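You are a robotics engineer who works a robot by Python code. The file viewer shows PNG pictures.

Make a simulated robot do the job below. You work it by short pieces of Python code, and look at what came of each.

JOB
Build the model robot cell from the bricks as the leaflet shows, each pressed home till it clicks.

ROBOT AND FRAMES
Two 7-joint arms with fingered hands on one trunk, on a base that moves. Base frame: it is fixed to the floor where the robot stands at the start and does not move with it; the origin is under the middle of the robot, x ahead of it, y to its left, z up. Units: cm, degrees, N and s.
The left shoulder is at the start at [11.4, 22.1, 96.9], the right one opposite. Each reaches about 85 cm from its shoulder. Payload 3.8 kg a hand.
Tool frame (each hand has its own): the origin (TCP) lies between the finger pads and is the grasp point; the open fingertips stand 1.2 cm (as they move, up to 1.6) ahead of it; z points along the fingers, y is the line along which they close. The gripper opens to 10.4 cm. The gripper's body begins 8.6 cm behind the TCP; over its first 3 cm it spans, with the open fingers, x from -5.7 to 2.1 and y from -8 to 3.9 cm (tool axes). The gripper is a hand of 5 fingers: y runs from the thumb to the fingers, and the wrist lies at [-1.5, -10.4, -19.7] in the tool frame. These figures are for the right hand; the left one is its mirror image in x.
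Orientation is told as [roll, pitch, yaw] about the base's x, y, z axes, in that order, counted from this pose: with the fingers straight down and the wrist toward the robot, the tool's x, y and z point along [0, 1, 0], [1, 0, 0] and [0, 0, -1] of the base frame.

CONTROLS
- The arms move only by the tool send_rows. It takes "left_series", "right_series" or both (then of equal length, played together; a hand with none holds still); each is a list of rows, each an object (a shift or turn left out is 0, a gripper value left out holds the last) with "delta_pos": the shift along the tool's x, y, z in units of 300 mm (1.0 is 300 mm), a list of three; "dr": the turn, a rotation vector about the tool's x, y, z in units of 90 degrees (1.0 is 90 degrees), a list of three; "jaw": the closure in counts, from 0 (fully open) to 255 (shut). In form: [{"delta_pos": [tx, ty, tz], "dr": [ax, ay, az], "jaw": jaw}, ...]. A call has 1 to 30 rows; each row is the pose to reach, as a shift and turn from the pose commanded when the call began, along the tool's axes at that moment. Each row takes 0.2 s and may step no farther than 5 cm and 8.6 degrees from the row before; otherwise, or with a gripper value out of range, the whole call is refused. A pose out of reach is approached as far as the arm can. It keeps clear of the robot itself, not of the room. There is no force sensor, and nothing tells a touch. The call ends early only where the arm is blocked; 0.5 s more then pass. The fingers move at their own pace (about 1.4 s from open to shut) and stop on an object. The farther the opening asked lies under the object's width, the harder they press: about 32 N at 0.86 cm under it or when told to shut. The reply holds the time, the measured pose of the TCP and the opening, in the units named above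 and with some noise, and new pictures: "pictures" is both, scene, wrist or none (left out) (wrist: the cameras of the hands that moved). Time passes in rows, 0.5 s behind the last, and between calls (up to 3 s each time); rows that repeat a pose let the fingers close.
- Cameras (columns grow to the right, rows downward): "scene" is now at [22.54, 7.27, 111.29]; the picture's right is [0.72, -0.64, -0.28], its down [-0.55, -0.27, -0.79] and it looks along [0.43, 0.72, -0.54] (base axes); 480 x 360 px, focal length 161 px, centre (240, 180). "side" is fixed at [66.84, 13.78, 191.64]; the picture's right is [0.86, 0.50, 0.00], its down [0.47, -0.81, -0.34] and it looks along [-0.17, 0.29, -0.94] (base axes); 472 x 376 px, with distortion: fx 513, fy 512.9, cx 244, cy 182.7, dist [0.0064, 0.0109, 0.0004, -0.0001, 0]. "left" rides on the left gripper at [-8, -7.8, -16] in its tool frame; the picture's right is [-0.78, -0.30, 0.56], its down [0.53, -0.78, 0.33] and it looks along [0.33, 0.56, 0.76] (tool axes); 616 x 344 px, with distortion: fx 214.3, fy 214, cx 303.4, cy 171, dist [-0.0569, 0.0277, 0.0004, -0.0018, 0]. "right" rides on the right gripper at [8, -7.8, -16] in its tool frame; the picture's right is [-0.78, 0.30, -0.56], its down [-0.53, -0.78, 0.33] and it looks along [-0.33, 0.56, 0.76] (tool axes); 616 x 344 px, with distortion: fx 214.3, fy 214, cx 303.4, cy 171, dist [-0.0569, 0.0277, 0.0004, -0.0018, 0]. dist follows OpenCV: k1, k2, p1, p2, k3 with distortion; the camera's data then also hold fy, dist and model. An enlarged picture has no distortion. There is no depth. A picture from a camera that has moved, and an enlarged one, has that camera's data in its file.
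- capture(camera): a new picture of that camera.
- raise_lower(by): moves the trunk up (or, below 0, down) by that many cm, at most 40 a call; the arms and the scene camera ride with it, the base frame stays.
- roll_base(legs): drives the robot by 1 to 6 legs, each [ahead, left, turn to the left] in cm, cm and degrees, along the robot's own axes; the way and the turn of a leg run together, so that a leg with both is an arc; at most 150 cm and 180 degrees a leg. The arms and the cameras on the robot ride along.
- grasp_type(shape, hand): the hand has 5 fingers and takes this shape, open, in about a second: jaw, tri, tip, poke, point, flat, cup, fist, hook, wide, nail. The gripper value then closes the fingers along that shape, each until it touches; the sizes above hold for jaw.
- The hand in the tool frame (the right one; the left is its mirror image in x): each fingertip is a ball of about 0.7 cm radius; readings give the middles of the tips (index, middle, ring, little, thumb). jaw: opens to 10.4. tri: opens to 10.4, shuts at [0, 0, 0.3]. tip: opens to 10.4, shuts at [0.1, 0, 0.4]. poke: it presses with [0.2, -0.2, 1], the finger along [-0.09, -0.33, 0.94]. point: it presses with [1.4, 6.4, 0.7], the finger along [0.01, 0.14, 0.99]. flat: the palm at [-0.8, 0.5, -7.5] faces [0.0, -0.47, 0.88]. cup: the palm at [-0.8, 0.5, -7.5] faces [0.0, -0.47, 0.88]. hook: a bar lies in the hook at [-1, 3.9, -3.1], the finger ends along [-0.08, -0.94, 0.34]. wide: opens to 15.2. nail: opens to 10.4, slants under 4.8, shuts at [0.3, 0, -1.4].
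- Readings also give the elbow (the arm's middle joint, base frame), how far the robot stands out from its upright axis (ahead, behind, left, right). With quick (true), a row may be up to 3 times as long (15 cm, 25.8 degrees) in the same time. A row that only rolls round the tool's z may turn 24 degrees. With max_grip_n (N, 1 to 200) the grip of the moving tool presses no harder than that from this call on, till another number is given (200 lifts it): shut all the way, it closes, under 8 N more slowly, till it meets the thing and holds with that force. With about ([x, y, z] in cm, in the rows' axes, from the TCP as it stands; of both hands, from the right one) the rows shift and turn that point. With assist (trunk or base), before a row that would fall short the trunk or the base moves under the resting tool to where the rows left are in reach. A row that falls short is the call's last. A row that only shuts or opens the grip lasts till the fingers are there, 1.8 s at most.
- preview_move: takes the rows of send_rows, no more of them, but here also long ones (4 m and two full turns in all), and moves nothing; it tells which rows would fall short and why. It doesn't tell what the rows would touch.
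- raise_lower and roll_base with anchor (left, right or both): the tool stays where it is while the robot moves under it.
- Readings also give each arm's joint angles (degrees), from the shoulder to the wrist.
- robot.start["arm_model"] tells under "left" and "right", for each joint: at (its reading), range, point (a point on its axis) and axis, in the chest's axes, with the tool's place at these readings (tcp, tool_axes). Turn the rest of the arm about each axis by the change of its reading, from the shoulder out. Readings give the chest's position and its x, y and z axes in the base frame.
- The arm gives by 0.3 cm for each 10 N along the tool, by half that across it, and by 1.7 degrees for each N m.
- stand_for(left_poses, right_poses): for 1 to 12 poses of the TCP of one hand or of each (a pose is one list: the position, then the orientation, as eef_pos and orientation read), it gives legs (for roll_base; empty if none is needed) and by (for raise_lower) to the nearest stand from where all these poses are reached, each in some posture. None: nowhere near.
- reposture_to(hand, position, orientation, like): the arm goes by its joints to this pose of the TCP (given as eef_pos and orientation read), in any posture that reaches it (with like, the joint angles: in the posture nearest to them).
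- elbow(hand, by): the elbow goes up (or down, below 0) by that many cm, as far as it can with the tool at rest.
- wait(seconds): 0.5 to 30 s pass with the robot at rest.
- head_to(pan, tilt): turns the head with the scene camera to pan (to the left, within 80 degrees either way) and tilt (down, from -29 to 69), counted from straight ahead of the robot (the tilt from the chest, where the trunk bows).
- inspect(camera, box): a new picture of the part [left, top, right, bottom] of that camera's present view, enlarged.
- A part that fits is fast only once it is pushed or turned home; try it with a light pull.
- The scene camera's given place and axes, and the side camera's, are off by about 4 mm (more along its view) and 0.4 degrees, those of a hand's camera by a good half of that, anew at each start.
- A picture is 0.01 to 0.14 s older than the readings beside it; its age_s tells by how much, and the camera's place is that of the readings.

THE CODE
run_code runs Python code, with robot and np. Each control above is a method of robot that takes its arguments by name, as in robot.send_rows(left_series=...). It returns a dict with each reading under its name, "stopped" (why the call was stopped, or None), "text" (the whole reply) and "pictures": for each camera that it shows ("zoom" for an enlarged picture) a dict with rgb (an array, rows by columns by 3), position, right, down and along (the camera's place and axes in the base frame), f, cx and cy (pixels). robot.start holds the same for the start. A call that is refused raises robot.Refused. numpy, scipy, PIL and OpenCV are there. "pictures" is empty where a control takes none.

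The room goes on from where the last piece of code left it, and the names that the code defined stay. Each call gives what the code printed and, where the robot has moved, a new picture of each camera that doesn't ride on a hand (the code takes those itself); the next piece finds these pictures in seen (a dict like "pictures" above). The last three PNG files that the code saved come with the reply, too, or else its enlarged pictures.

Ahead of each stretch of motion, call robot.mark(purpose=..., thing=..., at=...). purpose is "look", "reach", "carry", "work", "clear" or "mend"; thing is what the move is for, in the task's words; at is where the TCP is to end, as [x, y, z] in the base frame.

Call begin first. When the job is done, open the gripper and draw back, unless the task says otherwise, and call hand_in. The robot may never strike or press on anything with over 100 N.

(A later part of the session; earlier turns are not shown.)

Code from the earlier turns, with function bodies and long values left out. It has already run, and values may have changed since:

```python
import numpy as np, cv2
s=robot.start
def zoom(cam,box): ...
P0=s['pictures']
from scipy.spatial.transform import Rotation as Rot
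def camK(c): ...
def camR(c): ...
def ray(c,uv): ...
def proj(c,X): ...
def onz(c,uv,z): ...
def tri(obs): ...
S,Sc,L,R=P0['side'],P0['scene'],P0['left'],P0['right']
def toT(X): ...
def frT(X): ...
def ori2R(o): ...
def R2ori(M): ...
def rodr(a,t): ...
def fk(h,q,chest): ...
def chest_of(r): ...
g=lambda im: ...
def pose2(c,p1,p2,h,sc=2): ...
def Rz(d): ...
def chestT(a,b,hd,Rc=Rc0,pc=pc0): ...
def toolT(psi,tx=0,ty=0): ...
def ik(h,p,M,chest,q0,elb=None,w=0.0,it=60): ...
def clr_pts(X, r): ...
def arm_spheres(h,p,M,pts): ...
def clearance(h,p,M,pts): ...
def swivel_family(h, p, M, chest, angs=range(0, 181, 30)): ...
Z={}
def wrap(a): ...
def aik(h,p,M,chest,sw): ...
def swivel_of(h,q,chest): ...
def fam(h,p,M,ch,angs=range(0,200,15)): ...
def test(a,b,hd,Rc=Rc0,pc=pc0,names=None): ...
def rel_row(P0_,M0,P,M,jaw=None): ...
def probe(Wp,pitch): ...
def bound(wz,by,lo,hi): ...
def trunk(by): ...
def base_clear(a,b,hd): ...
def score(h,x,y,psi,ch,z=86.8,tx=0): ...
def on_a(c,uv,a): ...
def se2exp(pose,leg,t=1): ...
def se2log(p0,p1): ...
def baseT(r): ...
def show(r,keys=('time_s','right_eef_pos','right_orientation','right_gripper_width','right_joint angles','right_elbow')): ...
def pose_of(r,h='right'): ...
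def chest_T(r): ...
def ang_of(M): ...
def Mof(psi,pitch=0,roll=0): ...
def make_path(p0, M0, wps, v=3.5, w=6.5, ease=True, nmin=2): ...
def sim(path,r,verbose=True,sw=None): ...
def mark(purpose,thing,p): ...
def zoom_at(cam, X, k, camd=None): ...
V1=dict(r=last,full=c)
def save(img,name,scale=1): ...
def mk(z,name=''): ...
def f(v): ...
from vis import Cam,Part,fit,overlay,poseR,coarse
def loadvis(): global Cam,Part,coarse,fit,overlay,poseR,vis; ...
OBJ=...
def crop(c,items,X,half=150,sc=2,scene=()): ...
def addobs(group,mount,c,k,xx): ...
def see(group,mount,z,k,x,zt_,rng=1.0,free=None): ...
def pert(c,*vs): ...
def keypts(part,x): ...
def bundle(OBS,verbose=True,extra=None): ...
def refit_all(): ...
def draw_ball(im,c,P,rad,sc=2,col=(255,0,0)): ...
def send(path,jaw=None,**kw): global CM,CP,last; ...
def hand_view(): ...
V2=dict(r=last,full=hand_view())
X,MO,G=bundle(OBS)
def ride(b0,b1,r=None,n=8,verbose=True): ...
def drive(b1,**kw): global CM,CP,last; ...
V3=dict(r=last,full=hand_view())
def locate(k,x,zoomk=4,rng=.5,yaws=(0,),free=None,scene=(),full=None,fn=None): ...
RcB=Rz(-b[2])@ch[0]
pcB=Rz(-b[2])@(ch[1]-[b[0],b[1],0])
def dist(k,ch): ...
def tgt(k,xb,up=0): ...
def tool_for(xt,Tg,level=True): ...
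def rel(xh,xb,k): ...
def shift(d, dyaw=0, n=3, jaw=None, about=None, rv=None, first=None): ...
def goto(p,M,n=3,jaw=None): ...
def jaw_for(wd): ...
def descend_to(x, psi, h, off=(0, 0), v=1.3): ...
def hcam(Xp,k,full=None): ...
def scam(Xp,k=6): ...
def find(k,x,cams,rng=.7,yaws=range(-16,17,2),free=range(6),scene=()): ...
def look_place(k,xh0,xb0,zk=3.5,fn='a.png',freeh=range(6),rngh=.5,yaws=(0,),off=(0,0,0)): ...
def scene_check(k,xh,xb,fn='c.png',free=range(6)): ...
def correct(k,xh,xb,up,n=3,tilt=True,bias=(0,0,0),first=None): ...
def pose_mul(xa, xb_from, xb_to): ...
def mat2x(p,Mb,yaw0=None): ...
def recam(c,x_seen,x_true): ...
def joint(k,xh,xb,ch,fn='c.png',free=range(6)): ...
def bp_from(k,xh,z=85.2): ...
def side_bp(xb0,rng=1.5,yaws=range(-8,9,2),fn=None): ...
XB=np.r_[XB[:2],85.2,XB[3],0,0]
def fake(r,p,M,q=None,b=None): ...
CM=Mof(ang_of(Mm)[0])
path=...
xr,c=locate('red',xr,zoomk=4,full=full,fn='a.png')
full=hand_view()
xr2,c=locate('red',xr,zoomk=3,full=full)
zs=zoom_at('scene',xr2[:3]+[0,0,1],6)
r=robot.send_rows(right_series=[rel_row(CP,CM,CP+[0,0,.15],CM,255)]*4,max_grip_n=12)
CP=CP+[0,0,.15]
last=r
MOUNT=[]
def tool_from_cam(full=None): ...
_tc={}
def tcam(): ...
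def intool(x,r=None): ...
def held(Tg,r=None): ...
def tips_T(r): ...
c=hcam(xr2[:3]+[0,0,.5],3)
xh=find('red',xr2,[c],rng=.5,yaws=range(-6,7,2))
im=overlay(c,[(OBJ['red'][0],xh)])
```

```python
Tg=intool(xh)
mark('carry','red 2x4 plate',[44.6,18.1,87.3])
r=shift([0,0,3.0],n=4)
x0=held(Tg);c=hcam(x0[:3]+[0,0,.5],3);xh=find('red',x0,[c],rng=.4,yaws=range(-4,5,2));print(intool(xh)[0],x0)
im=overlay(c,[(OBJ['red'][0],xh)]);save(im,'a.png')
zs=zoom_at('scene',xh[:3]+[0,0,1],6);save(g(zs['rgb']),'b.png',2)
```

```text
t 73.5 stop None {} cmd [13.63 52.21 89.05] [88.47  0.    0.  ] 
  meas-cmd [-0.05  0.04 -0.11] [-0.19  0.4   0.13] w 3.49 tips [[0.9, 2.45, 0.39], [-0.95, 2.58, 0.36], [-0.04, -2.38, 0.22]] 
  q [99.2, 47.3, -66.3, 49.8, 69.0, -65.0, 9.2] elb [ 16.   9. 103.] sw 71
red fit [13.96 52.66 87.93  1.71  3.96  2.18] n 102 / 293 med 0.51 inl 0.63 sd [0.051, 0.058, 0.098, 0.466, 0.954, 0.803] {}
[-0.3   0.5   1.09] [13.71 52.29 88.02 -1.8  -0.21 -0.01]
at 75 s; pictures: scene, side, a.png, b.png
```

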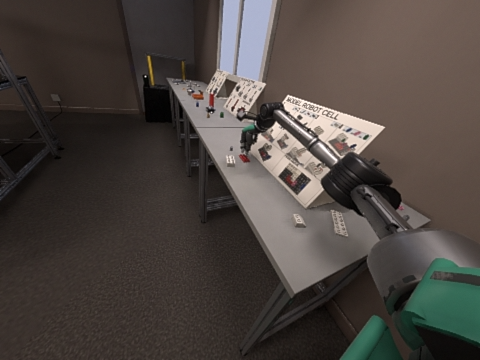

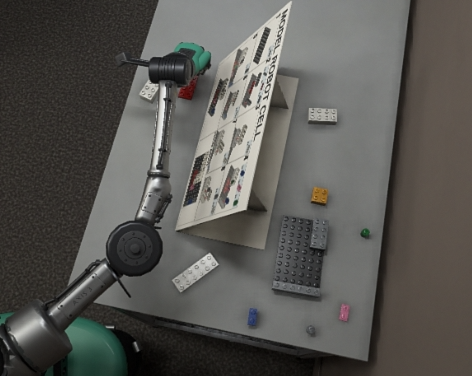

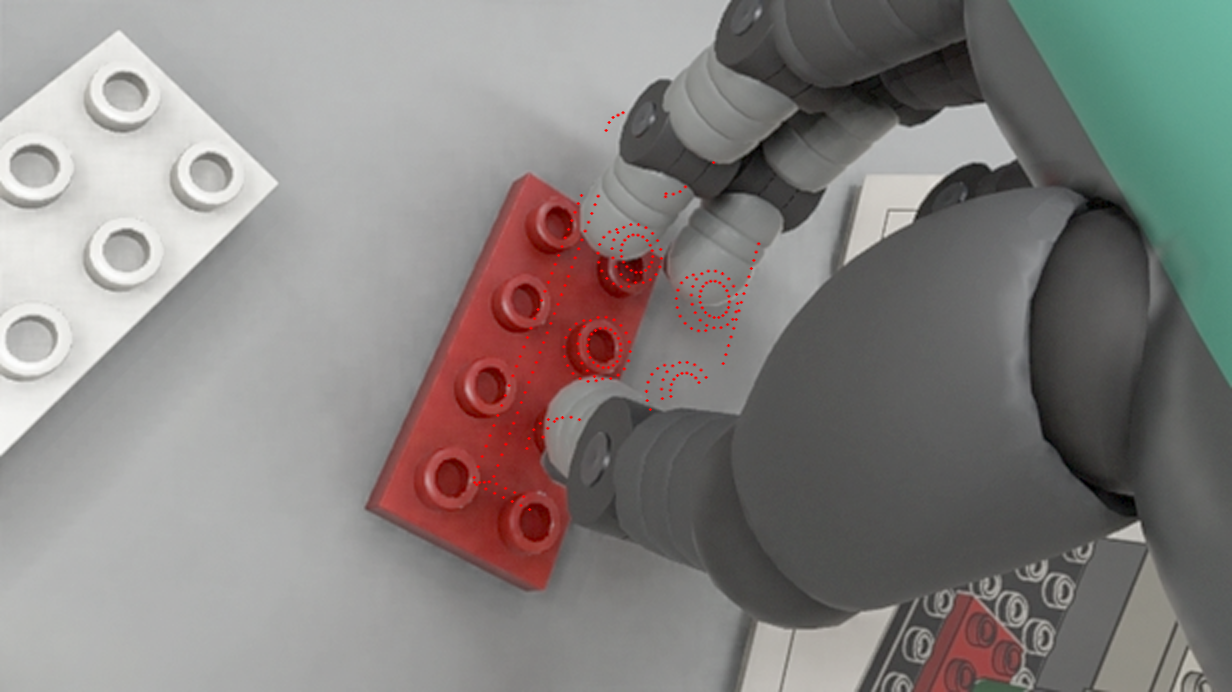

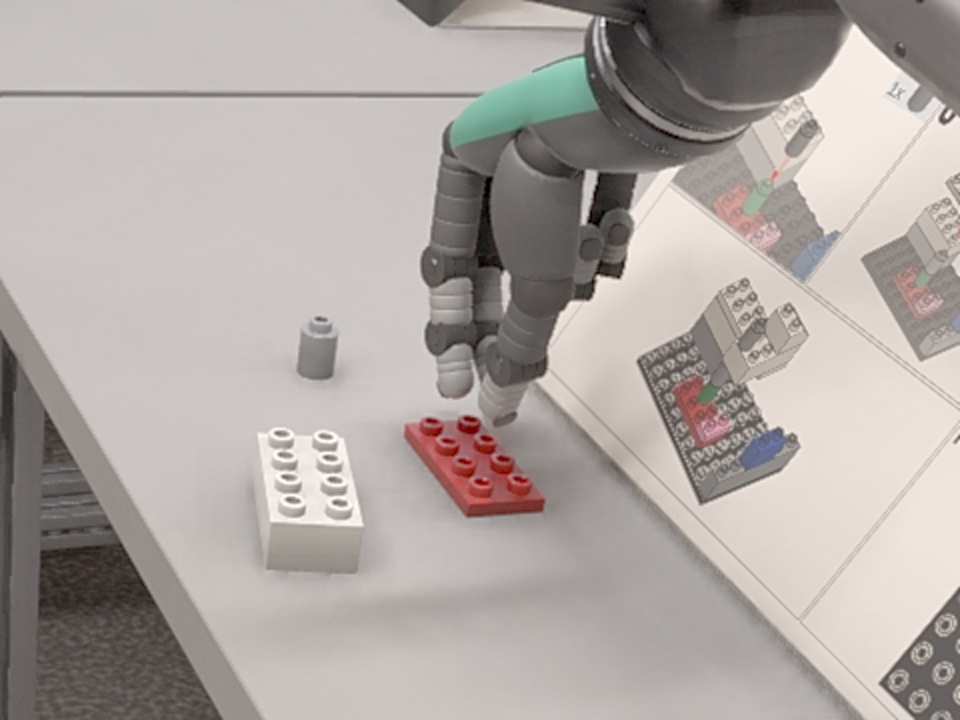

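```python
c=hcam(xr2[:3]+[0,0,.5],3);c.balls=[];xr3=find('red',xr2,[c],rng=.8,yaws=range(-8,9,2),free=(0,1,2,3));print(xr2,xr3)
tp=tips_T(last);mid=(tp[0]+tp[4])/2
z1=zoom_at('right',mid,6);save(g(z1['rgb']),'a.png',2)
zl=robot.capture(camera='left')['pictures']['left'];save(zl['rgb'],'c.png',2)
z2=zoom_at('scene',mid,6);save(g(z2['rgb'])[120:240,160:320],'b.png',6)
```

```text
red fit [13.59 52.16 85.26 -1.65  0.    0.  ] n 511 / 602 med 0.19 inl 0.92 sd [0.003, 0.003, 0.007, 0.027] {}
[13.61 52.19 85.25 -1.53  0.    0.  ] [13.59 52.16 85.26 -1.65  0.    0.  ]
at 75 s; pictures: a.png, c.png, b.png
```

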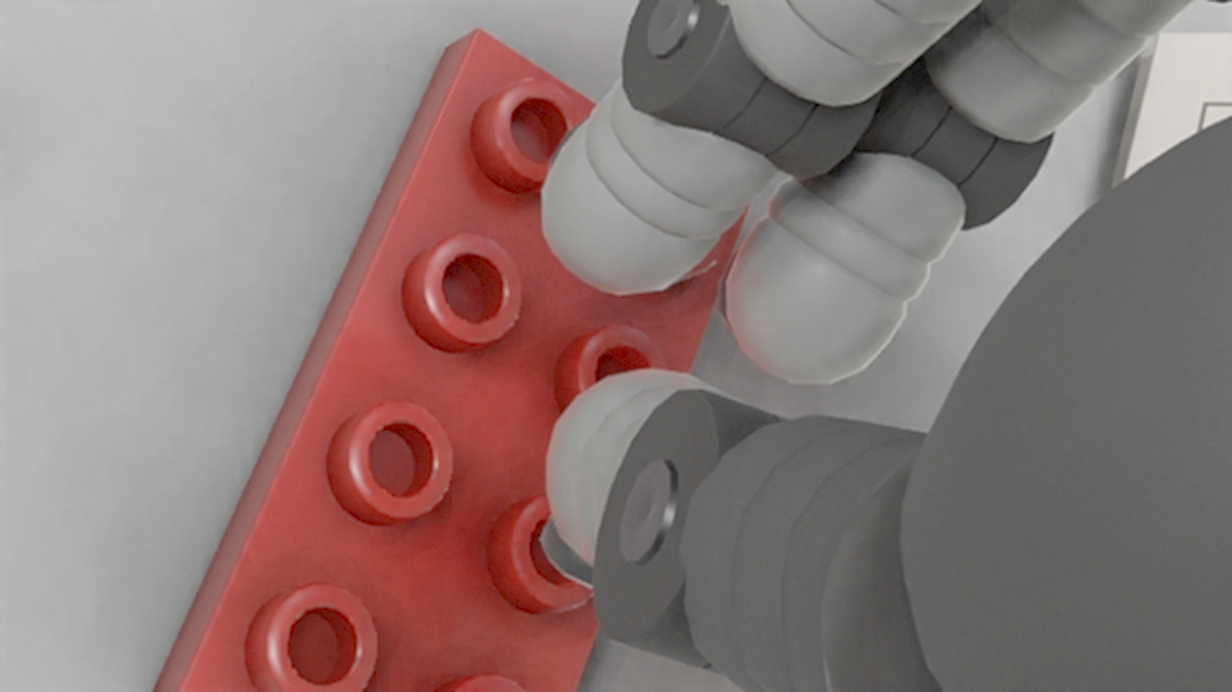

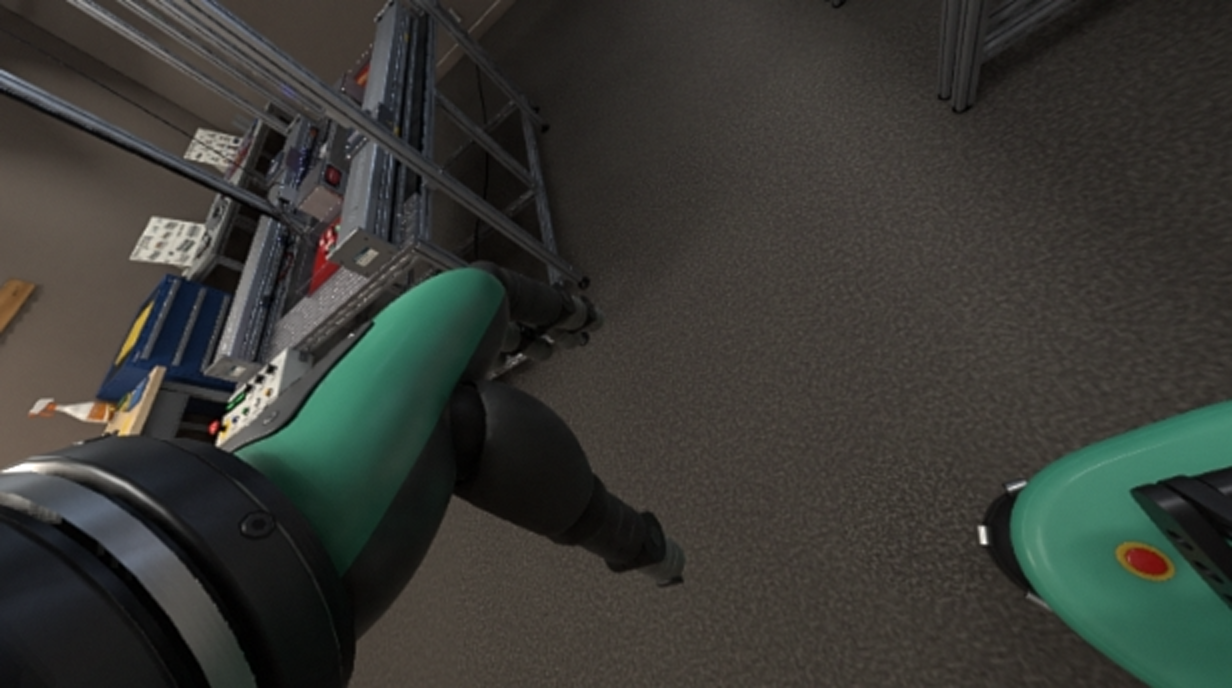

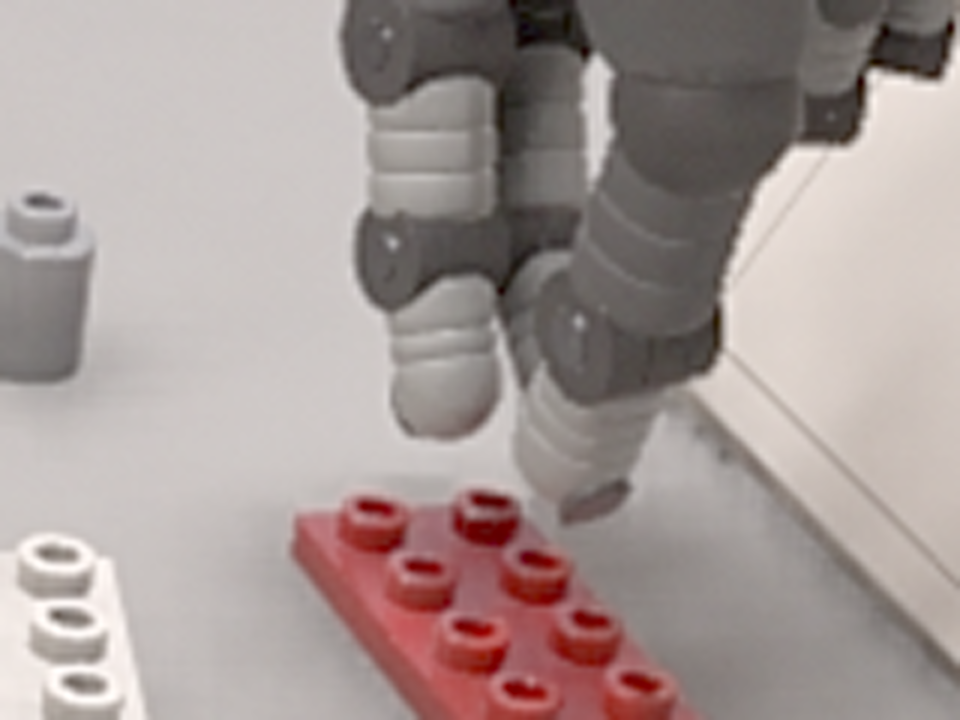

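```python
X['red']=xr3.copy()
M=Mof(-1.6,0,20);print(M@Z['right']['wt'],M@np.array([8,-7.8,-16]))
pathA=make_path(CP,CM,[(12.5,50,92.5,60,0,5),(12,50.5,92.5,20,0,15),(xr3[0],xr3[1],90.5,90+xr3[3]-90,0,20),(xr3[0],xr3[1],86,90+xr3[3]-90,0,20)],w=7.5)
sim(pathA,last)
q=np.array(last['right_joint angles'],float)
for p,M in pathA:q,e,pts=ik('right',p,M,chest_T(last),q)
pt=tgt('red',XB)
pathB=make_path(*pathA[-1],[(xr3[0],xr3[1],89,-1.6,0,20),(12,40,91,20,0,15),(12,22,94,70,0,5),(18,11,97,85,0,0),(30,8,96,60,0,8),(42,10,93,15,0,18),(pt[0],pt[1],90,-.6,0,20),(pt[0],pt[1],87,-.6,0,20)],w=7)
sim(pathB,fake(last,*pathA[-1],q))
```

```text
[-10.67  -7.86  18.03] [-7.74  2.26 17.77]
0 [13.4 51.8 89.7] [85.  0.  1.] q [100.  48. -67.  53.  67. -66.  15.] e0.0 sw72 elb [ 16.   9. 103.] [41.9 11.9  3.7]
1 [13.1 51.  90.9] [78.  0.  2.] q [101.  50. -68.  57.  63. -69.  26.] e0.0 sw73 elb [ 17.   8. 104.] [41.3 12.2  4.2]
2 [12.8 50.4 91.8] [71.  0.  3.] q [101.  51. -69.  61.  60. -72.  36.] e0.0 sw73 elb [ 17.   8. 104.] [40.9 12.3  4.7]
3 [12.6 50.1 92.4] [64.  0.  4.] q [102.  51. -69.  63.  57. -75.  45.] e0.0 sw74 elb [ 17.   8. 104.] [40.9 12.5  4.9]
4 [12.4 50.  92.5] [57.  0.  6.] q [102.  50. -70.  64.  54. -78.  53.] e0.0 sw74 elb [ 17.   8. 104.] [41.1 12.5  5. ]
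5 [12.3 50.  92.5] [50.  0.  7.] q [102.  50. -70.  64.  52. -80.  61.] e0.0 sw74 elb [ 17.   9. 104.] [41.4 12.5  5. ]
6 [12.2 50.1 92.5] [43.  0.  9.] q [102.  49. -70.  65.  50. -82.  69.] e0.0 sw75 elb [ 17.   9. 104.] [41.7 12.4  5.1]
7 [12.1 50.2 92.5] [37.  0. 11.] q [102.  48. -71.  64.  47. -85.  76.] e0.0 sw75 elb [ 16.   9. 104.] [42.2 12.4  5.2]
8 [12.  50.3 92.5] [30.  0. 13.] q [102.  46. -71.  64.  45. -87.  84.] e0.0 sw75 elb [ 16.  10. 104.] [42.7 12.3  5.4]
9 [12.  50.4 92.5] [23.  0. 14.] q [103.  45. -71.  63.  43. -90.  91.] e0.0 sw75 elb [ 15.  10. 104.] [43.4 12.3  5.7]
10 [12.1 50.7 92.4] [16.  0. 16.] q [103.  43. -72.  60.  41. -92.  97.] e0.0 sw75 elb [ 14.  11. 104.] [44.4 12.3  5.9]
11 [12.5 51.1 92.2] [ 9.  0. 17.] q [103.  40. -72.  56.  39. -93. 103.] e0.0 sw75 elb [ 13.  11. 104.] [45.6 12.3  5.8]
12 [13.2 51.7 91.6] [ 3.  0. 19.] q [103.  37. -72.  50.  37. -94. 108.] e0.0 sw75 elb [ 11.  12. 104.] [45.6 12.3  5.4]
13 [13.6 52.2 89.4] [-2.  0. 20.] q [102.  34. -73.  46.  36. -93. 112.] e0.0 sw75 elb [ 10.  12. 103.] [45.2 11.9  4.1]
14 [13.6 52.2 87.1] [-2.  0. 20.] q [ 99.  35. -73.  47.  36. -91. 114.] e0.0 sw76 elb [ 10.  12. 102.] [45.2 11.3  3. ]
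15 [13.6 52.2 86. ] [-2.  0. 20.] q [ 98.  35. -73.  47.  36. -90. 114.] e0.0 sw76 elb [ 10.  12. 102.] [45.2 10.9  2.4]
0 [13.6 52.2 87.9] [-2.  0. 20.] q [100.  35. -73.  47.  36. -92. 113.] e0.0 sw76 elb [ 10.  12. 103.] [45.2 11.5  3.4]
1 [13.2 50.2 89.9] [ 2. -0. 19.] q [100.  41. -72.  58.  38. -96. 112.] e0.0 sw76 elb [ 13.  11. 103.] [45.2 11.7  4.5]
2 [12.7 46.8 90.3] [ 7.  0. 18.] q [ 98.  49. -71.  74.  40. -99. 111.] e0.0 sw77 elb [ 17.   9. 103.] [41.5 11.5  4.8]
3 [12.3 43.4 90.6] [13.  0. 16.] q [  97.   57.  -70.   86.   43. -100.  109.] e0.0 sw78 elb [ 20.   6. 102.] [38.6 11.4  5. ]
4 [12.  40.1 91. ] [20.  0. 15.] q [ 96.  64. -69.  96.  47. -99. 106.] e0.0 sw79 elb [ 22.   3. 103.] [36.2 11.6  5.1]
5 [12.  37.3 91.4] [27.  0. 14.] q [ 95.  70. -68. 104.  50. -98. 101.] e0.0 sw80 elb [ 24.   1. 103.] [34.4 12.   5. ]
6 [12.  34.9 91.8] [33.  0. 12.] q [ 95.  75. -67. 110.  53. -95.  96.] e0.0 sw81 elb [ 25.  -2. 104.] [33.  12.6  5. ]
7 [12.  32.7 92.1] [40.  0. 11.] q [ 95.  81. -66. 115.  57. -92.  90.] e0.0 sw82 elb [ 26.  -4. 104.] [31.9 13.5  5. ]
8 [12.  30.7 92.5] [47.  0. 10.] q [ 95.  86. -66. 119.  60. -88.  84.] e0.0 sw83 elb [ 27.  -6. 105.] [31.  14.6  5.1]
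9 [12.  28.5 92.8] [54.  0.  9.] q [ 95.  91. -65. 123.  64. -85.  78.] e0.0 sw85 elb [ 28.  -9. 105.] [30.4 15.9  5.3]
10 [12.  26.2 93.2] [60. -0.  7.] q [ 95.  96. -65. 127.  68. -81.  71.] e0.0 sw86 elb [ 28. -12. 106.] [30.  16.4  5.5]
11 [12.  23.5 93.7] [67.  0.  6.] q [ 96. 102. -64. 131.  73. -78.  63.] e0.0 sw86 elb [ 28. -15. 106.] [29.8 16.4  6. ]
12 [12.2 20.2 94.5] [73. -0.  4.] q [ 98. 109. -64. 136.  79. -76.  54.] e0.0 sw87 elb [ 28. -18. 107.] [30.1 16.4  6.4]
13 [13.4 17.1 95.4] [78.  0.  2.] q [101. 117. -63. 138.  85. -75.  44.] e0.0 sw86 elb [ 28. -22. 107.] [30.8 16.4  6.2]
14 [15.  14.2 96.3] [82.  0.  1.] q [104. 124. -63. 140.  91. -74.  34.] e0.0 sw85 elb [ 26. -26. 106.] [32.  16.4  5.6]
15 [17.2 11.6 96.9] [85.  0.  0.] q [107. 131. -63. 139.  97. -74.  23.] e0.0 sw82 elb [ 25. -29. 105.] [33.4 16.4  5.1]
16 [20.2 10.  96.9] [83.  0.  1.] q [109. 136. -65. 137.  98. -75.  18.] e0.0 sw80 elb [ 24. -31. 104.] [34.6 16.4  4.4]
17 [23.4  9.  96.7] [77.  0.  3.] q [109. 139. -67. 134.  98. -74.  18.] e0.0 sw79 elb [ 23. -32. 104.] [34.2 16.4  4.4]
18 [26.1  8.4 96.4] [70.  0.  5.] q [109. 141. -68. 131.  97. -73.  20.] e0.0 sw79 elb [ 22. -33. 104.] [31.1 16.4  3.8]
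19 [28.7  8.1 96.2] [64.  0.  7.] q [108. 142. -69. 128.  95. -72.  23.] e0.0 sw80 elb [ 22. -33. 104.] [28.4 16.4  4.6]
20 [31.   8.  95.9] [57. -0.  9.] q [108. 142. -70. 125.  92. -71.  28.] e0.0 sw80 elb [ 22. -34. 105.] [25.9 16.4  6.1]
21 [33.2  8.1 95.5] [50. -0. 10.] q [107. 142. -71. 123.  90. -70.  33.] e0.0 sw81 elb [ 22. -33. 105.] [23.8 16.4  8. ]
22 [35.1  8.2 95.2] [44.  0. 12.] q [106. 141. -72. 121.  87. -68.  39.] e0.0 sw82 elb [ 22. -33. 105.] [21.9 16.4  9.1]
23 [36.9  8.5 94.8] [37.  0. 14.] q [105. 141. -73. 119.  84. -67.  46.] e0.0 sw83 elb [ 22. -33. 105.] [20.3 16.4  9.3]
24 [38.6  8.8 94.4] [30.  0. 15.] q [104. 140. -74. 118.  80. -67.  53.] e0.0 sw85 elb [ 23. -33. 106.] [18.9 16.4  7.6]
25 [40.2  9.3 93.8] [24.  0. 17.] q [103. 138. -75. 117.  76. -66.  61.] e0.0 sw86 elb [ 23. -32. 106.] [17.7 16.4  6.1]
26 [41.6  9.8 93.2] [17. -0. 18.] q [102. 137. -76. 115.  72. -67.  69.] e0.0 sw88 elb [ 23. -31. 106.] [16.7 16.4  4.6]
27 [42.9 11.6 92.5] [10.  0. 19.] q [100. 132. -77. 113.  67. -68.  79.] e0.0 sw89 elb [ 25. -29. 107.] [15.8 16.4  2.1]
28 [43.9 14.8 91.8] [ 4.  0. 19.] q [ 98. 125. -77. 109.  62. -71.  88.] e0.0 sw90 elb [ 26. -26. 107.] [14.9 16.4 -0.5]
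29 [44.6 17.9 90.5] [-0.  0. 20.] q [ 97. 118. -78. 104.  59. -73.  95.] e0.0 sw91 elb [ 27. -22. 107.] [14.2 16.4  0.6]
30 [44.6 18.2 88.2] [-1.  0. 20.] q [ 96. 118. -81. 104.  57. -70.  98.] e0.0 sw94 elb [ 28. -22. 107.] [14.2 16.4  1.9]
31 [44.6 18.2 87. ] [-1.  0. 20.] q [ 96. 118. -83. 104.  56. -68. 100.] e0.0 sw95 elb [ 28. -22. 107.] [14.2 15.5  2.5]
at 75 s; pictures: none, as the robot has not moved
```

```python
mark('mend','red 2x4 plate',[xr3[0],xr3[1],86])
r=robot.grasp_type(shape='nail',hand='right');last=r;print(r['right_fingertips'],r['right_gripper_width'])
ROLL=25
pathA=make_path(CP,CM,[(12.5,50.5,92,60,0,6),(12,50.5,92,20,0,19),(xr3[0]-.3,xr3[1]-.3,90,xr3[3],0,ROLL)],w=7.5)
print(sim(pathA,last,False))
r=send(pathA,jaw=150,max_grip_n=5)
print(r['right_fingertips'])
full=hand_view();save(full['rgb'],'a.png',2)
tp=tips_T(last);mid=(tp[0]+tp[4])/2
z2=zoom_at('scene',mid-[0,0,1],6);save(g(z2['rgb']),'b.png',2)
z1=zoom_at('right',mid-[0,0,1],4,full);save(g(z1['rgb']),'c.png',2)
```

```text
[[0.24, 5.57, 0.28], [-1.01, -0.41, -4.52], [-2.55, -0.73, -5.55], [-3.61, -0.79, -6.22], [-0.07, -5.69, 0.16]] 9.38
[41.08 11.54  3.63]
t 79.0 stop None {} cmd [13.29 51.86 90.  ] [-1.65  0.   25.  ] 
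  meas-cmd [ 0.23  0.02 -0.08] [-0.09  0.2   0.15] w 4.37 tips [[0.11, 2.87, -1.36], [-0.9, -0.35, -4.68], [0.13, -2.95, -1.51]] 
  q [99.8, 39.5, -72.1, 57.0, 35.1, -93.4, 117.9] elb [ 13.  12. 102.] sw 75
[[0.11, 2.87, -1.36], [-0.9, -0.35, -4.68], [-2.55, -0.73, -5.55], [-3.61, -0.79, -6.22], [0.13, -2.95, -1.51]]
at 79 s; pictures: scene, side, a.png, b.png, c.png
```

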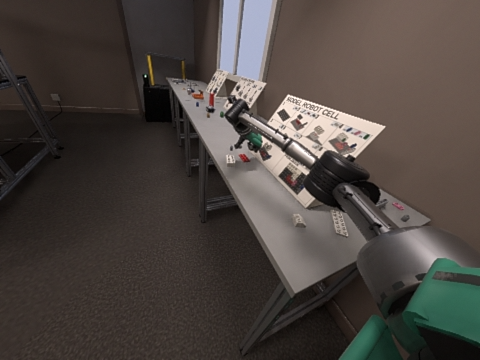

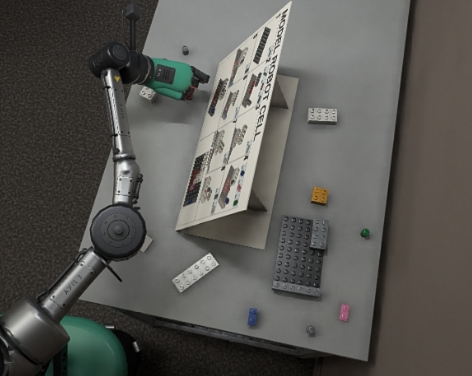

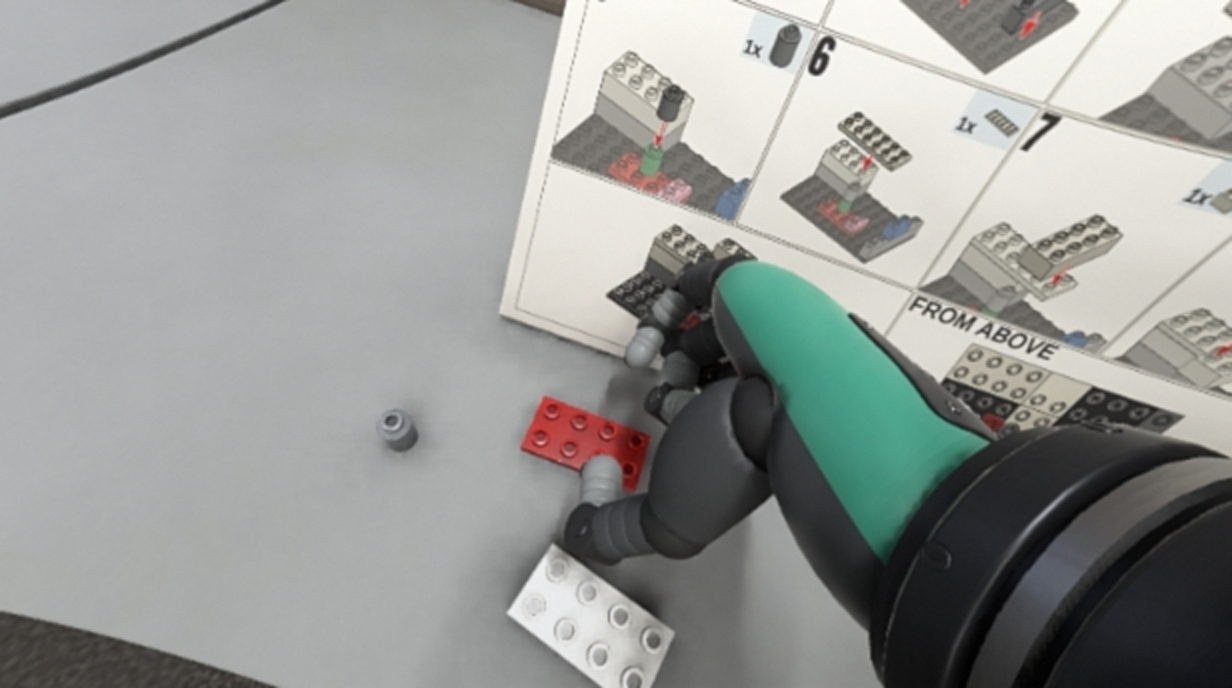

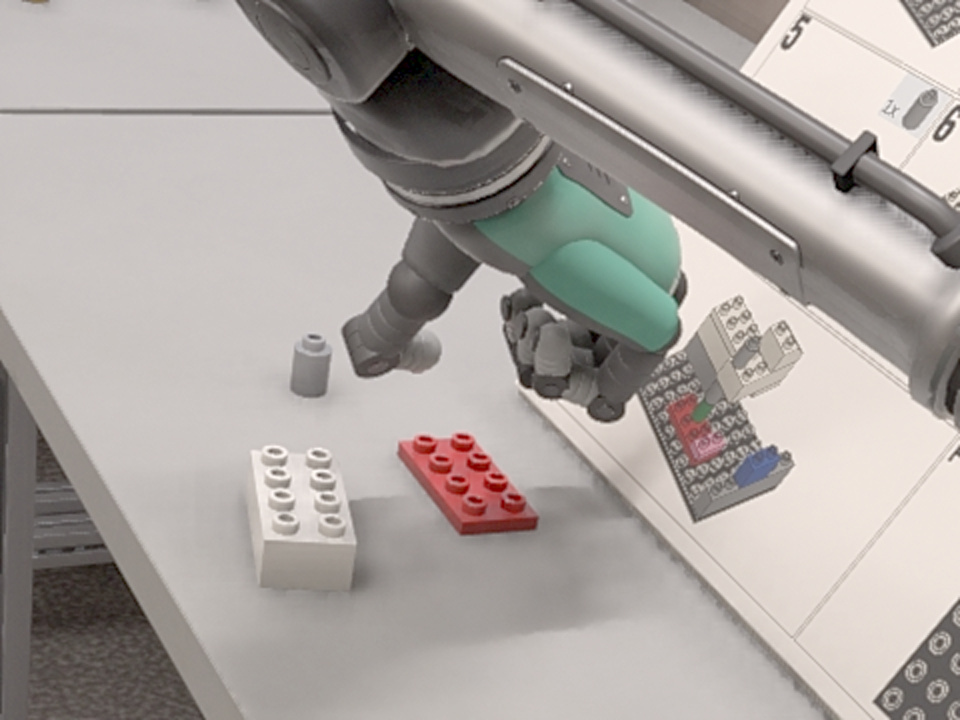

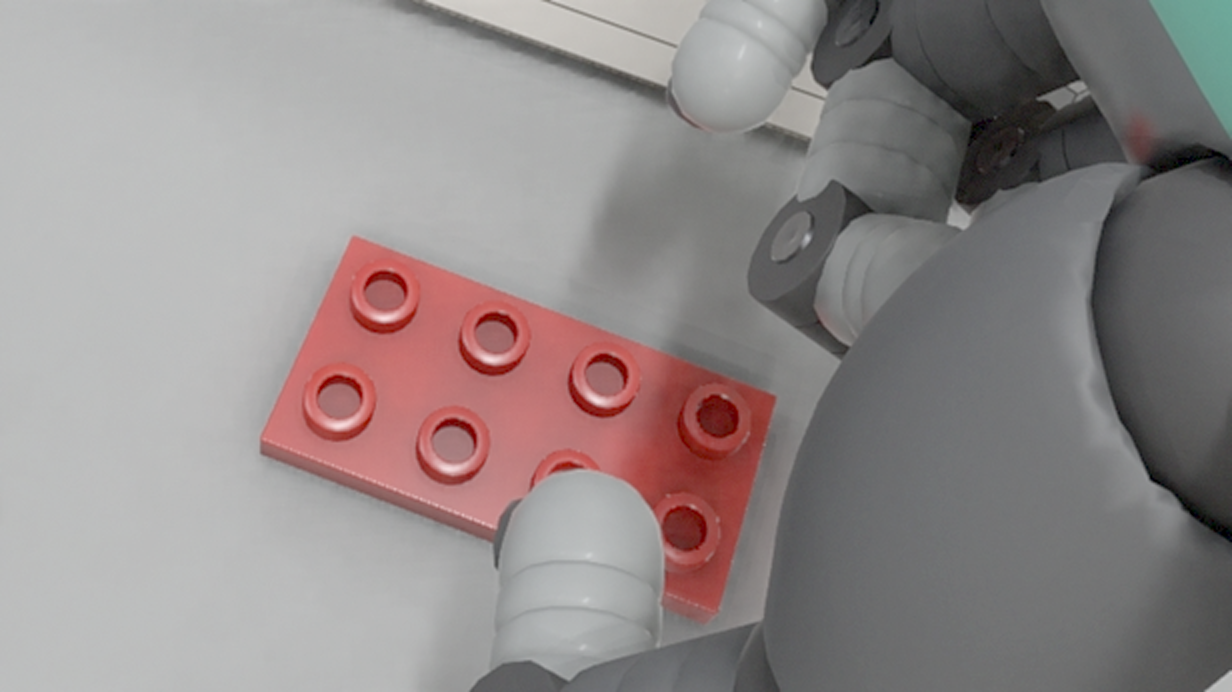

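```python
pT,MT=tcam()
def tri2(obs):
    A=np.zeros((3,3));b=np.zeros(3)
    for c,uv in obs:
        v=c.ray(uv);Mx=np.eye(3)-np.outer(v,v);A+=Mx;b+=Mx@c.pos
    Xp=np.linalg.solve(A,b);return Xp,[np.round(c.proj(Xp)[0]-np.array(uv),1) for c,uv in obs]
zt1=zoom('right',[250,215,350,290]);ct=pert(mk(zt1),MO['right']);cs2=pert(mk(z2),MO['scene'])
save(g(zt1['rgb']),'a.png',2);save(g(z2['rgb'])[130:230,150:330],'b.png',6)
zs_=zoom_at('side',pT,6,S);save(g(zs_['rgb']),'c.png',2)
for uv in [(373,366),(607,408),(553,386)]:
    v=cs2.ray((uv[0]/2,uv[1]/2));o=MT.T@(cs2.pos-pT);v=MT.T@v
    print(uv,[(o+v*(x-o[0])/v[0]).round(2) for x in (-.8,-4,-5)])
```

```text
(373, 366) [array([-0.8 , -5.2 , -2.16]), array([-4.  , -7.29, -6.13]), array([-5.  , -7.95, -7.37])]
(607, 408) [array([-0.8 ,  5.24,  0.83]), array([-4.  ,  2.3 , -3.38]), array([-5.  ,  1.39, -4.69])]
(553, 386) [array([-0.8 ,  2.37, -0.64]), array([-4.  , -0.33, -4.72]), array([-5.  , -1.18, -6.  ])]
at 79 s; pictures: a.png, b.png, c.png
```

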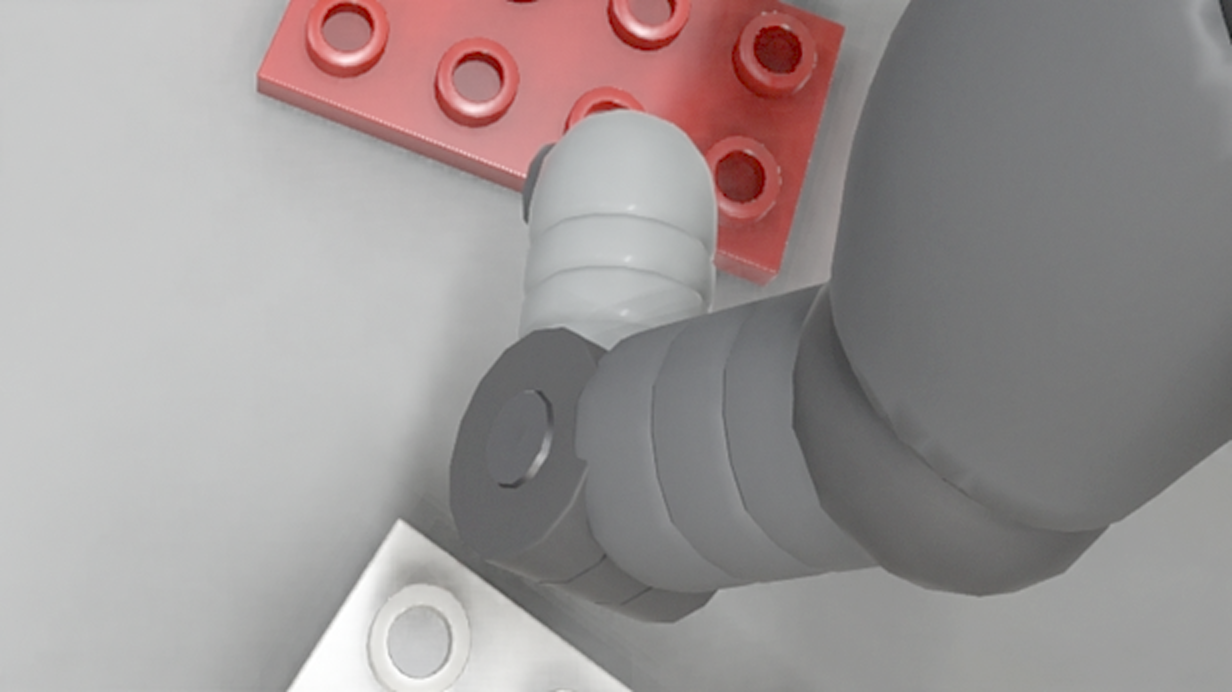

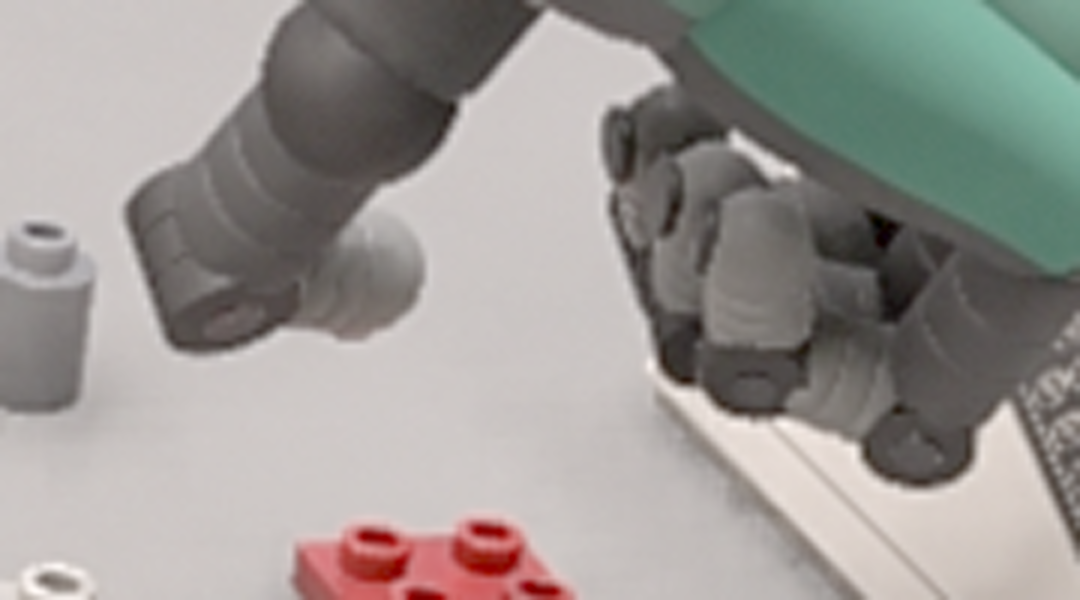

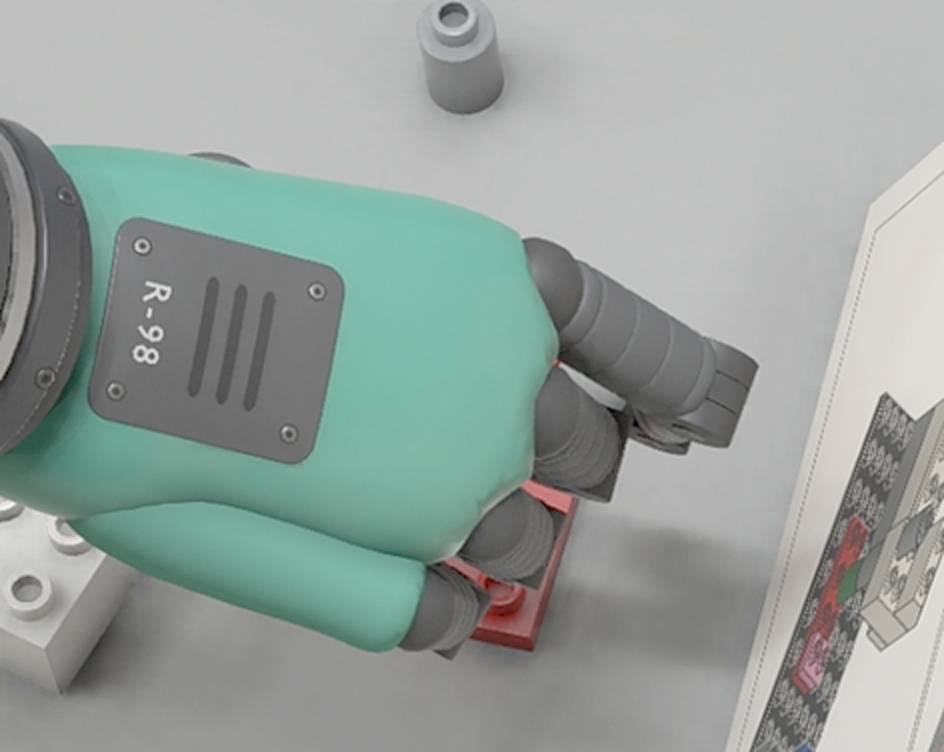

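```python
cs3=pert(mk(zs_),MO['side']);v=cs3.ray((757/2,372/2));o=MT.T@(cs3.pos-pT);v=MT.T@v;print('index knuckle',[(o+v*(z-o[2])/v[2]).round(2) for z in (-3,-4.3,-5.5)])
print('leaflet edge',cs3.onz((870/2,205/2),85.25),cs3.onz((728/2,750/2),85.25))
b0=baseT(last);SF=[-34,-15.5,97];leg=se2log(b0,SF)
print([round(base_clear(*se2exp(b0,leg,t)),1) for t in np.linspace(0,1,7)])
mid=[-30,-22.5,97];legs=[se2log(b0,mid),se2log(mid,SF)]
print([round(base_clear(*se2exp(b,l,t)),1) for b,l in ((b0,legs[0]),(mid,legs[1])) for t in np.linspace(0,1,5)])
q=np.array(last['right_joint angles'],float)
for b,l in ((b0,legs[0]),(mid,legs[1])):
    for t in (.5,1):
        ch=chestT(*se2exp(b,l,t),RcB,pcB);q,e,pts=ik('right',CP,CM,ch,q);print(q.round(0),round(e,1),pts[3].round(0),clearance('right',CP,CM,pts).round(1))
for p,M in make_path(CP,CM,[(13.7,53.4,88,-1.6,0,0),(13.7,53.4,84.6,-1.6,0,0)]):
    q,e,pts=ik('right',p,M,ch,q);print(q.round(0),round(e,1),pts[3].round(0),np.linalg.norm(pts[5]-pts[1]).round(1))
```

```text
index knuckle [array([ 1.01,  6.01, -3.  ]), array([ 0.89,  6.24, -4.3 ]), array([ 0.79,  6.46, -5.5 ])]
leaflet edge [19.33 60.19 85.25] [19.32 47.72 85.25]
[np.float64(3.5), np.float64(3.3), np.float64(3.1), np.float64(3.0), np.float64(3.5), np.float64(5.2), np.float64(6.8)]
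[np.float64(3.5), np.float64(4.1), np.float64(4.6), np.float64(5.1), np.float64(5.7), np.float64(5.7), np.float64(5.3), np.float64(5.6), np.float64(6.2), np.float64(6.8)]
[ 99.  47. -71.  63.  36. -93. 117.] 0.0 [ 12.  11. 102.] [45.5 11.1  4.5]
[ 97.  54. -70.  67.  37. -91. 115.] 0.0 [ 10.  11. 102.] [45.5 11.   4.5]
[ 95.  62. -69.  78.  40. -92. 116.] 0.0 [ 11.  11. 102.] [45.5 11.   4.5]
[ 93.  71. -69.  87.  42. -92. 117.] 0.0 [ 12.  11. 102.] [45.5 11.1  4.5]
[ 94.  68. -69.  83.  42. -94. 114.] 0.0 [ 11.  12. 102.] 50.4
[ 97.  64. -69.  76.  43. -98. 108.] 0.0 [ 10.  14. 103.] 52.5
[  99.   59.  -70.   68.   42. -100.  102.] 0.0 [  8.  16. 103.] 54.7
[ 101.   54.  -72.   59.   42. -102.   96.] 0.0 [  6.  18. 103.] 56.9
[ 101.   49.  -73.   50.   41. -102.   92.] 0.0 [  4.  20. 103.] 58.7
[  99.   49.  -73.   50.   42. -100.   93.] 0.0 [  4.  19. 102.] 58.6
[ 98.  49. -73.  51.  42. -99.  94.] 0.0 [  4.  19. 102.] 58.6
at 79 s; pictures: none, as the robot has not moved
```

```python
SF=[-36,-14.5,97];leg=se2log(b0,SF);print([round(base_clear(*se2exp(b0,leg,t)),1) for t in np.linspace(0,1,7)])
r=robot.roll_base(legs=[leg],anchor='right');last=r
print(baseT(r),r['stopped'],r.get('cut short'),pose_of(r)[0]-CP,ang_of(pose_of(r)[1]),r['right_joint angles'],r['time_s'])
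if r['stopped'] is None:
    path=make_path(CP,CM,[(13.7,53.3,88.0,-1.6,0,0)],w=7)
    r=send(path,jaw=158)
    c=hcam(xr3[:3]+[0,0,.5],4);c.balls=[(t,.7) for t in tips_T(last)[[0,4]]]+[(tcam()[0]+tcam()[1]@np.array([0,y,z]),.9) for y,z in((-4,-1.8),(-5,-2.1))]
    xr4=find('red',xr3,[c],rng=.5,yaws=(0,),free=(0,1,2,3));save(overlay(c,[(OBJ['red'][0],xr4)]),'a.png')
    print(intool(xr4)[0],tips_T(last)[[0,4]])
    z2=zoom_at('scene',xr4[:3]+[0,0,2],6);save(g(z2['rgb']),'b.png',2)
```

```text
[np.float64(3.5), np.float64(3.4), np.float64(3.3), np.float64(3.2), np.float64(4.7), np.float64(6.6), np.float64(8.6)]
[-35.97 -14.51  97.1 ] None None [0.32 0.13 0.03] [-1.5  0.1 24.9] [90.6, 73.7, -67.0, 86.9, 42.5, -90.2, 115.6] 83.4
t 84.8 stop None {} cmd [13.7 53.3 88. ] [-1.6  0.   0. ] 
  meas-cmd [ 0.14  0.06 -0.16] [-0.19  0.41  0.2 ] w 4.07 tips [[0.14, 2.74, -1.35], [-0.9, -0.35, -4.68], [0.2, -2.83, -1.52]] 
  q [99.1, 51.9, -70.0, 51.9, 40.4, -101.6, 89.6] elb [  4.  20. 103.] sw 75
red fit [13.72 52.14 85.19 -1.66  0.    0.  ] n 497 / 541 med 0.21 inl 0.92 sd [0.003, 0.003, 0.006, 0.023] {}
[-1.21 -0.16  2.76] [[16.68 53.43 89.28]
 [11.11 53.62 89.48]]
at 85 s; pictures: scene, side, a.png, b.png
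```

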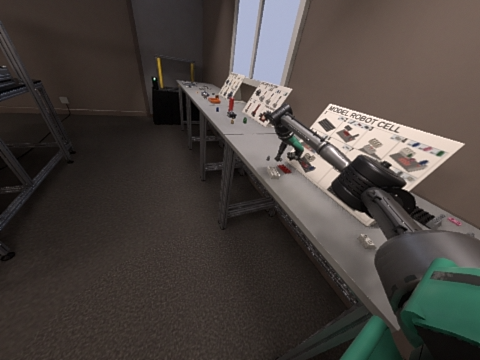

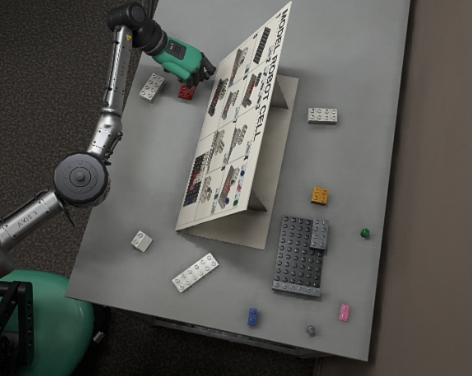

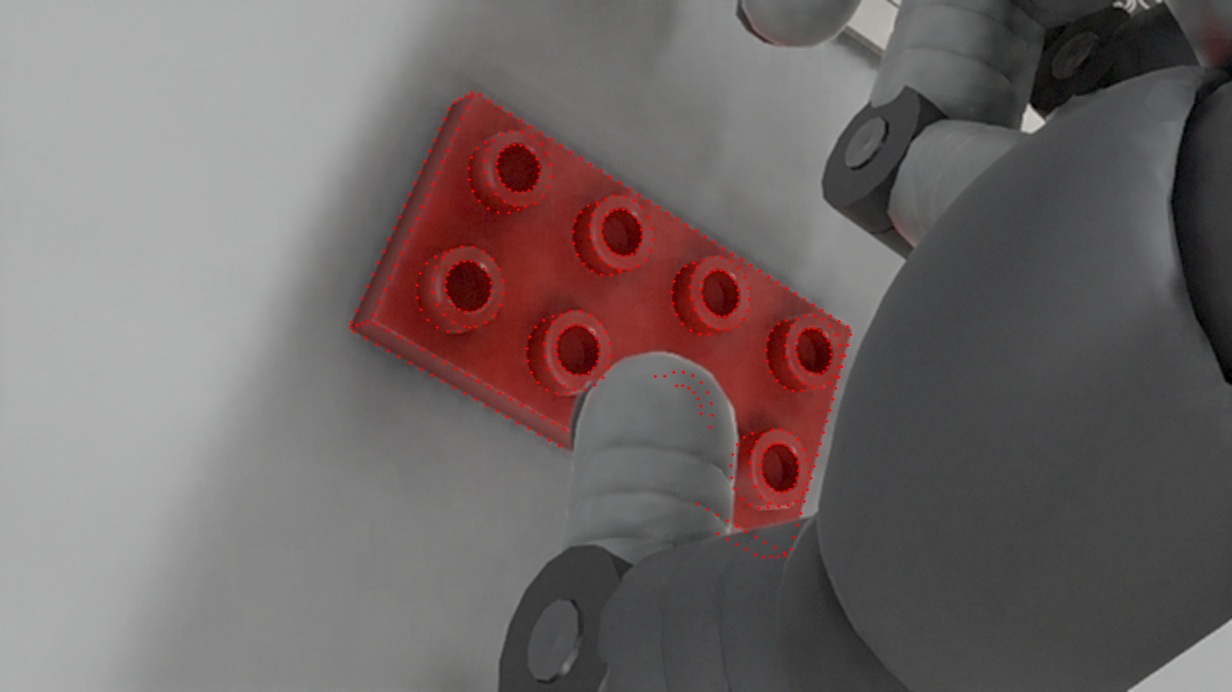

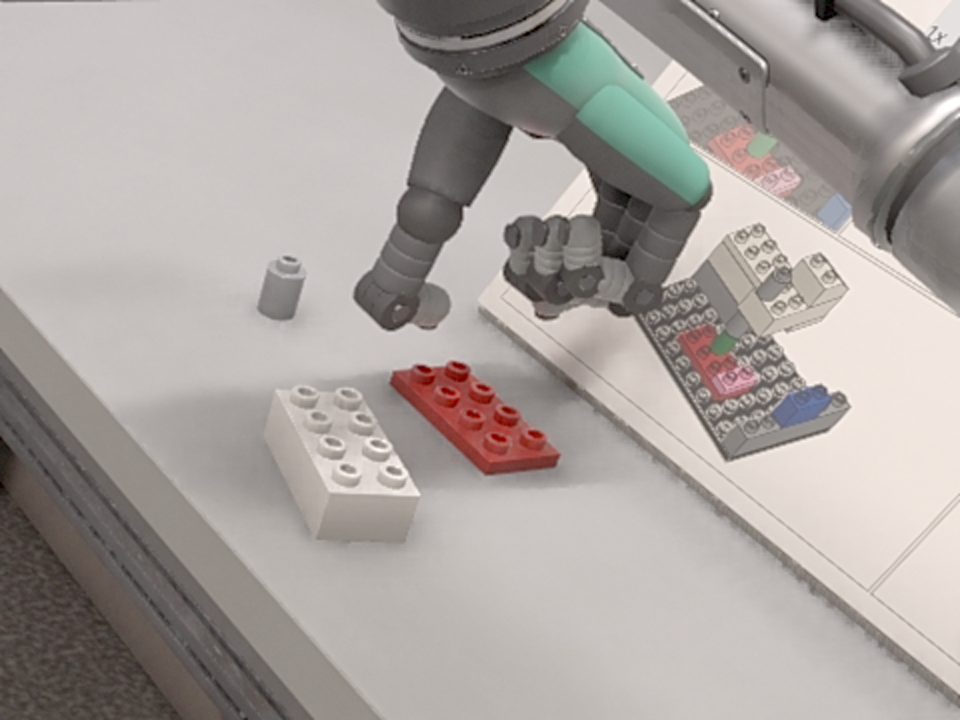

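```python
mark('reach','red 2x4 plate',[CP[0],CP[1],CP[2]-3.8])
dz=-3.85
path=[(CP+[-.04,0,dz*t],CM) for t in (.2,.45,.68,.85,.95,1)]
r=send(path+[path[-1]]*4,jaw=[158]*6+[255]*4,max_grip_n=5)
def hcam_n(Xp,k):
    c=hcam(Xp,k);p,M=tcam();ft=np.array(last['right_fingertips']);t=ft[4];i=ft[0]
    b=[(t,.75),(t+[0,-1,-.3],.8),(t+[0,-2.25,-.65],1.15),(t+[0,-1.9,-2],1.0),(i,.62),(i+[0,1,-.4],.65),(np.array([-1,0,-3.1]),.85),(np.array([-1,1.2,-3.1]),.7)]
    k1=t+[0,-1.7,-3.2];base=np.array([-.2,-2.6,-9.]);b+=[(k1+(base-k1)*u,1.1+1.0*u) for u in (0,.2,.4,.6,.8,1)]
    c.balls=[(p+M@x,r_) for x,r_ in b];return c
c=hcam_n(xr4[:3]+[0,0,.5],3.5);xh=find('red',xr4,[c],rng=.6,yaws=range(-8,9,2));save(overlay(c,[(OBJ['red'][0],xh)]),'a.png')
print(intool(xh)[0],tips_T(last)[[0,4]])
z2=zoom_at('scene',xr4[:3]+[0,0,1],6);save(g(z2['rgb'])[90:270,120:360],'b.png',4)
```

```text
t 87.4 stop None {} cmd [13.66 53.3  84.15] [-1.6  0.   0. ] 
  meas-cmd [ 0.3  -0.03  0.1 ] [0.11 0.2  0.2 ] w 2.82 tips [[0.14, 2.07, -1.41], [-0.9, -0.5, -5.17], [0.22, -2.27, -1.45]] 
  q [94.5, 52.4, -69.4, 52.8, 40.5, -98.4, 92.5] elb [  3.  19. 102.] sw 76
red fit [14.05 52.09 85.13 -3.38 -0.32 -0.  ] n 277 / 293 med 0.25 inl 0.88 sd [0.009, 0.007, 0.013, 0.089, 0.137, 0.146] {}
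[-1.26  0.04 -0.91] [[16.11 53.44 85.63]
 [11.77 53.62 85.68]]
at 87 s; pictures: scene, side, a.png, b.png
```

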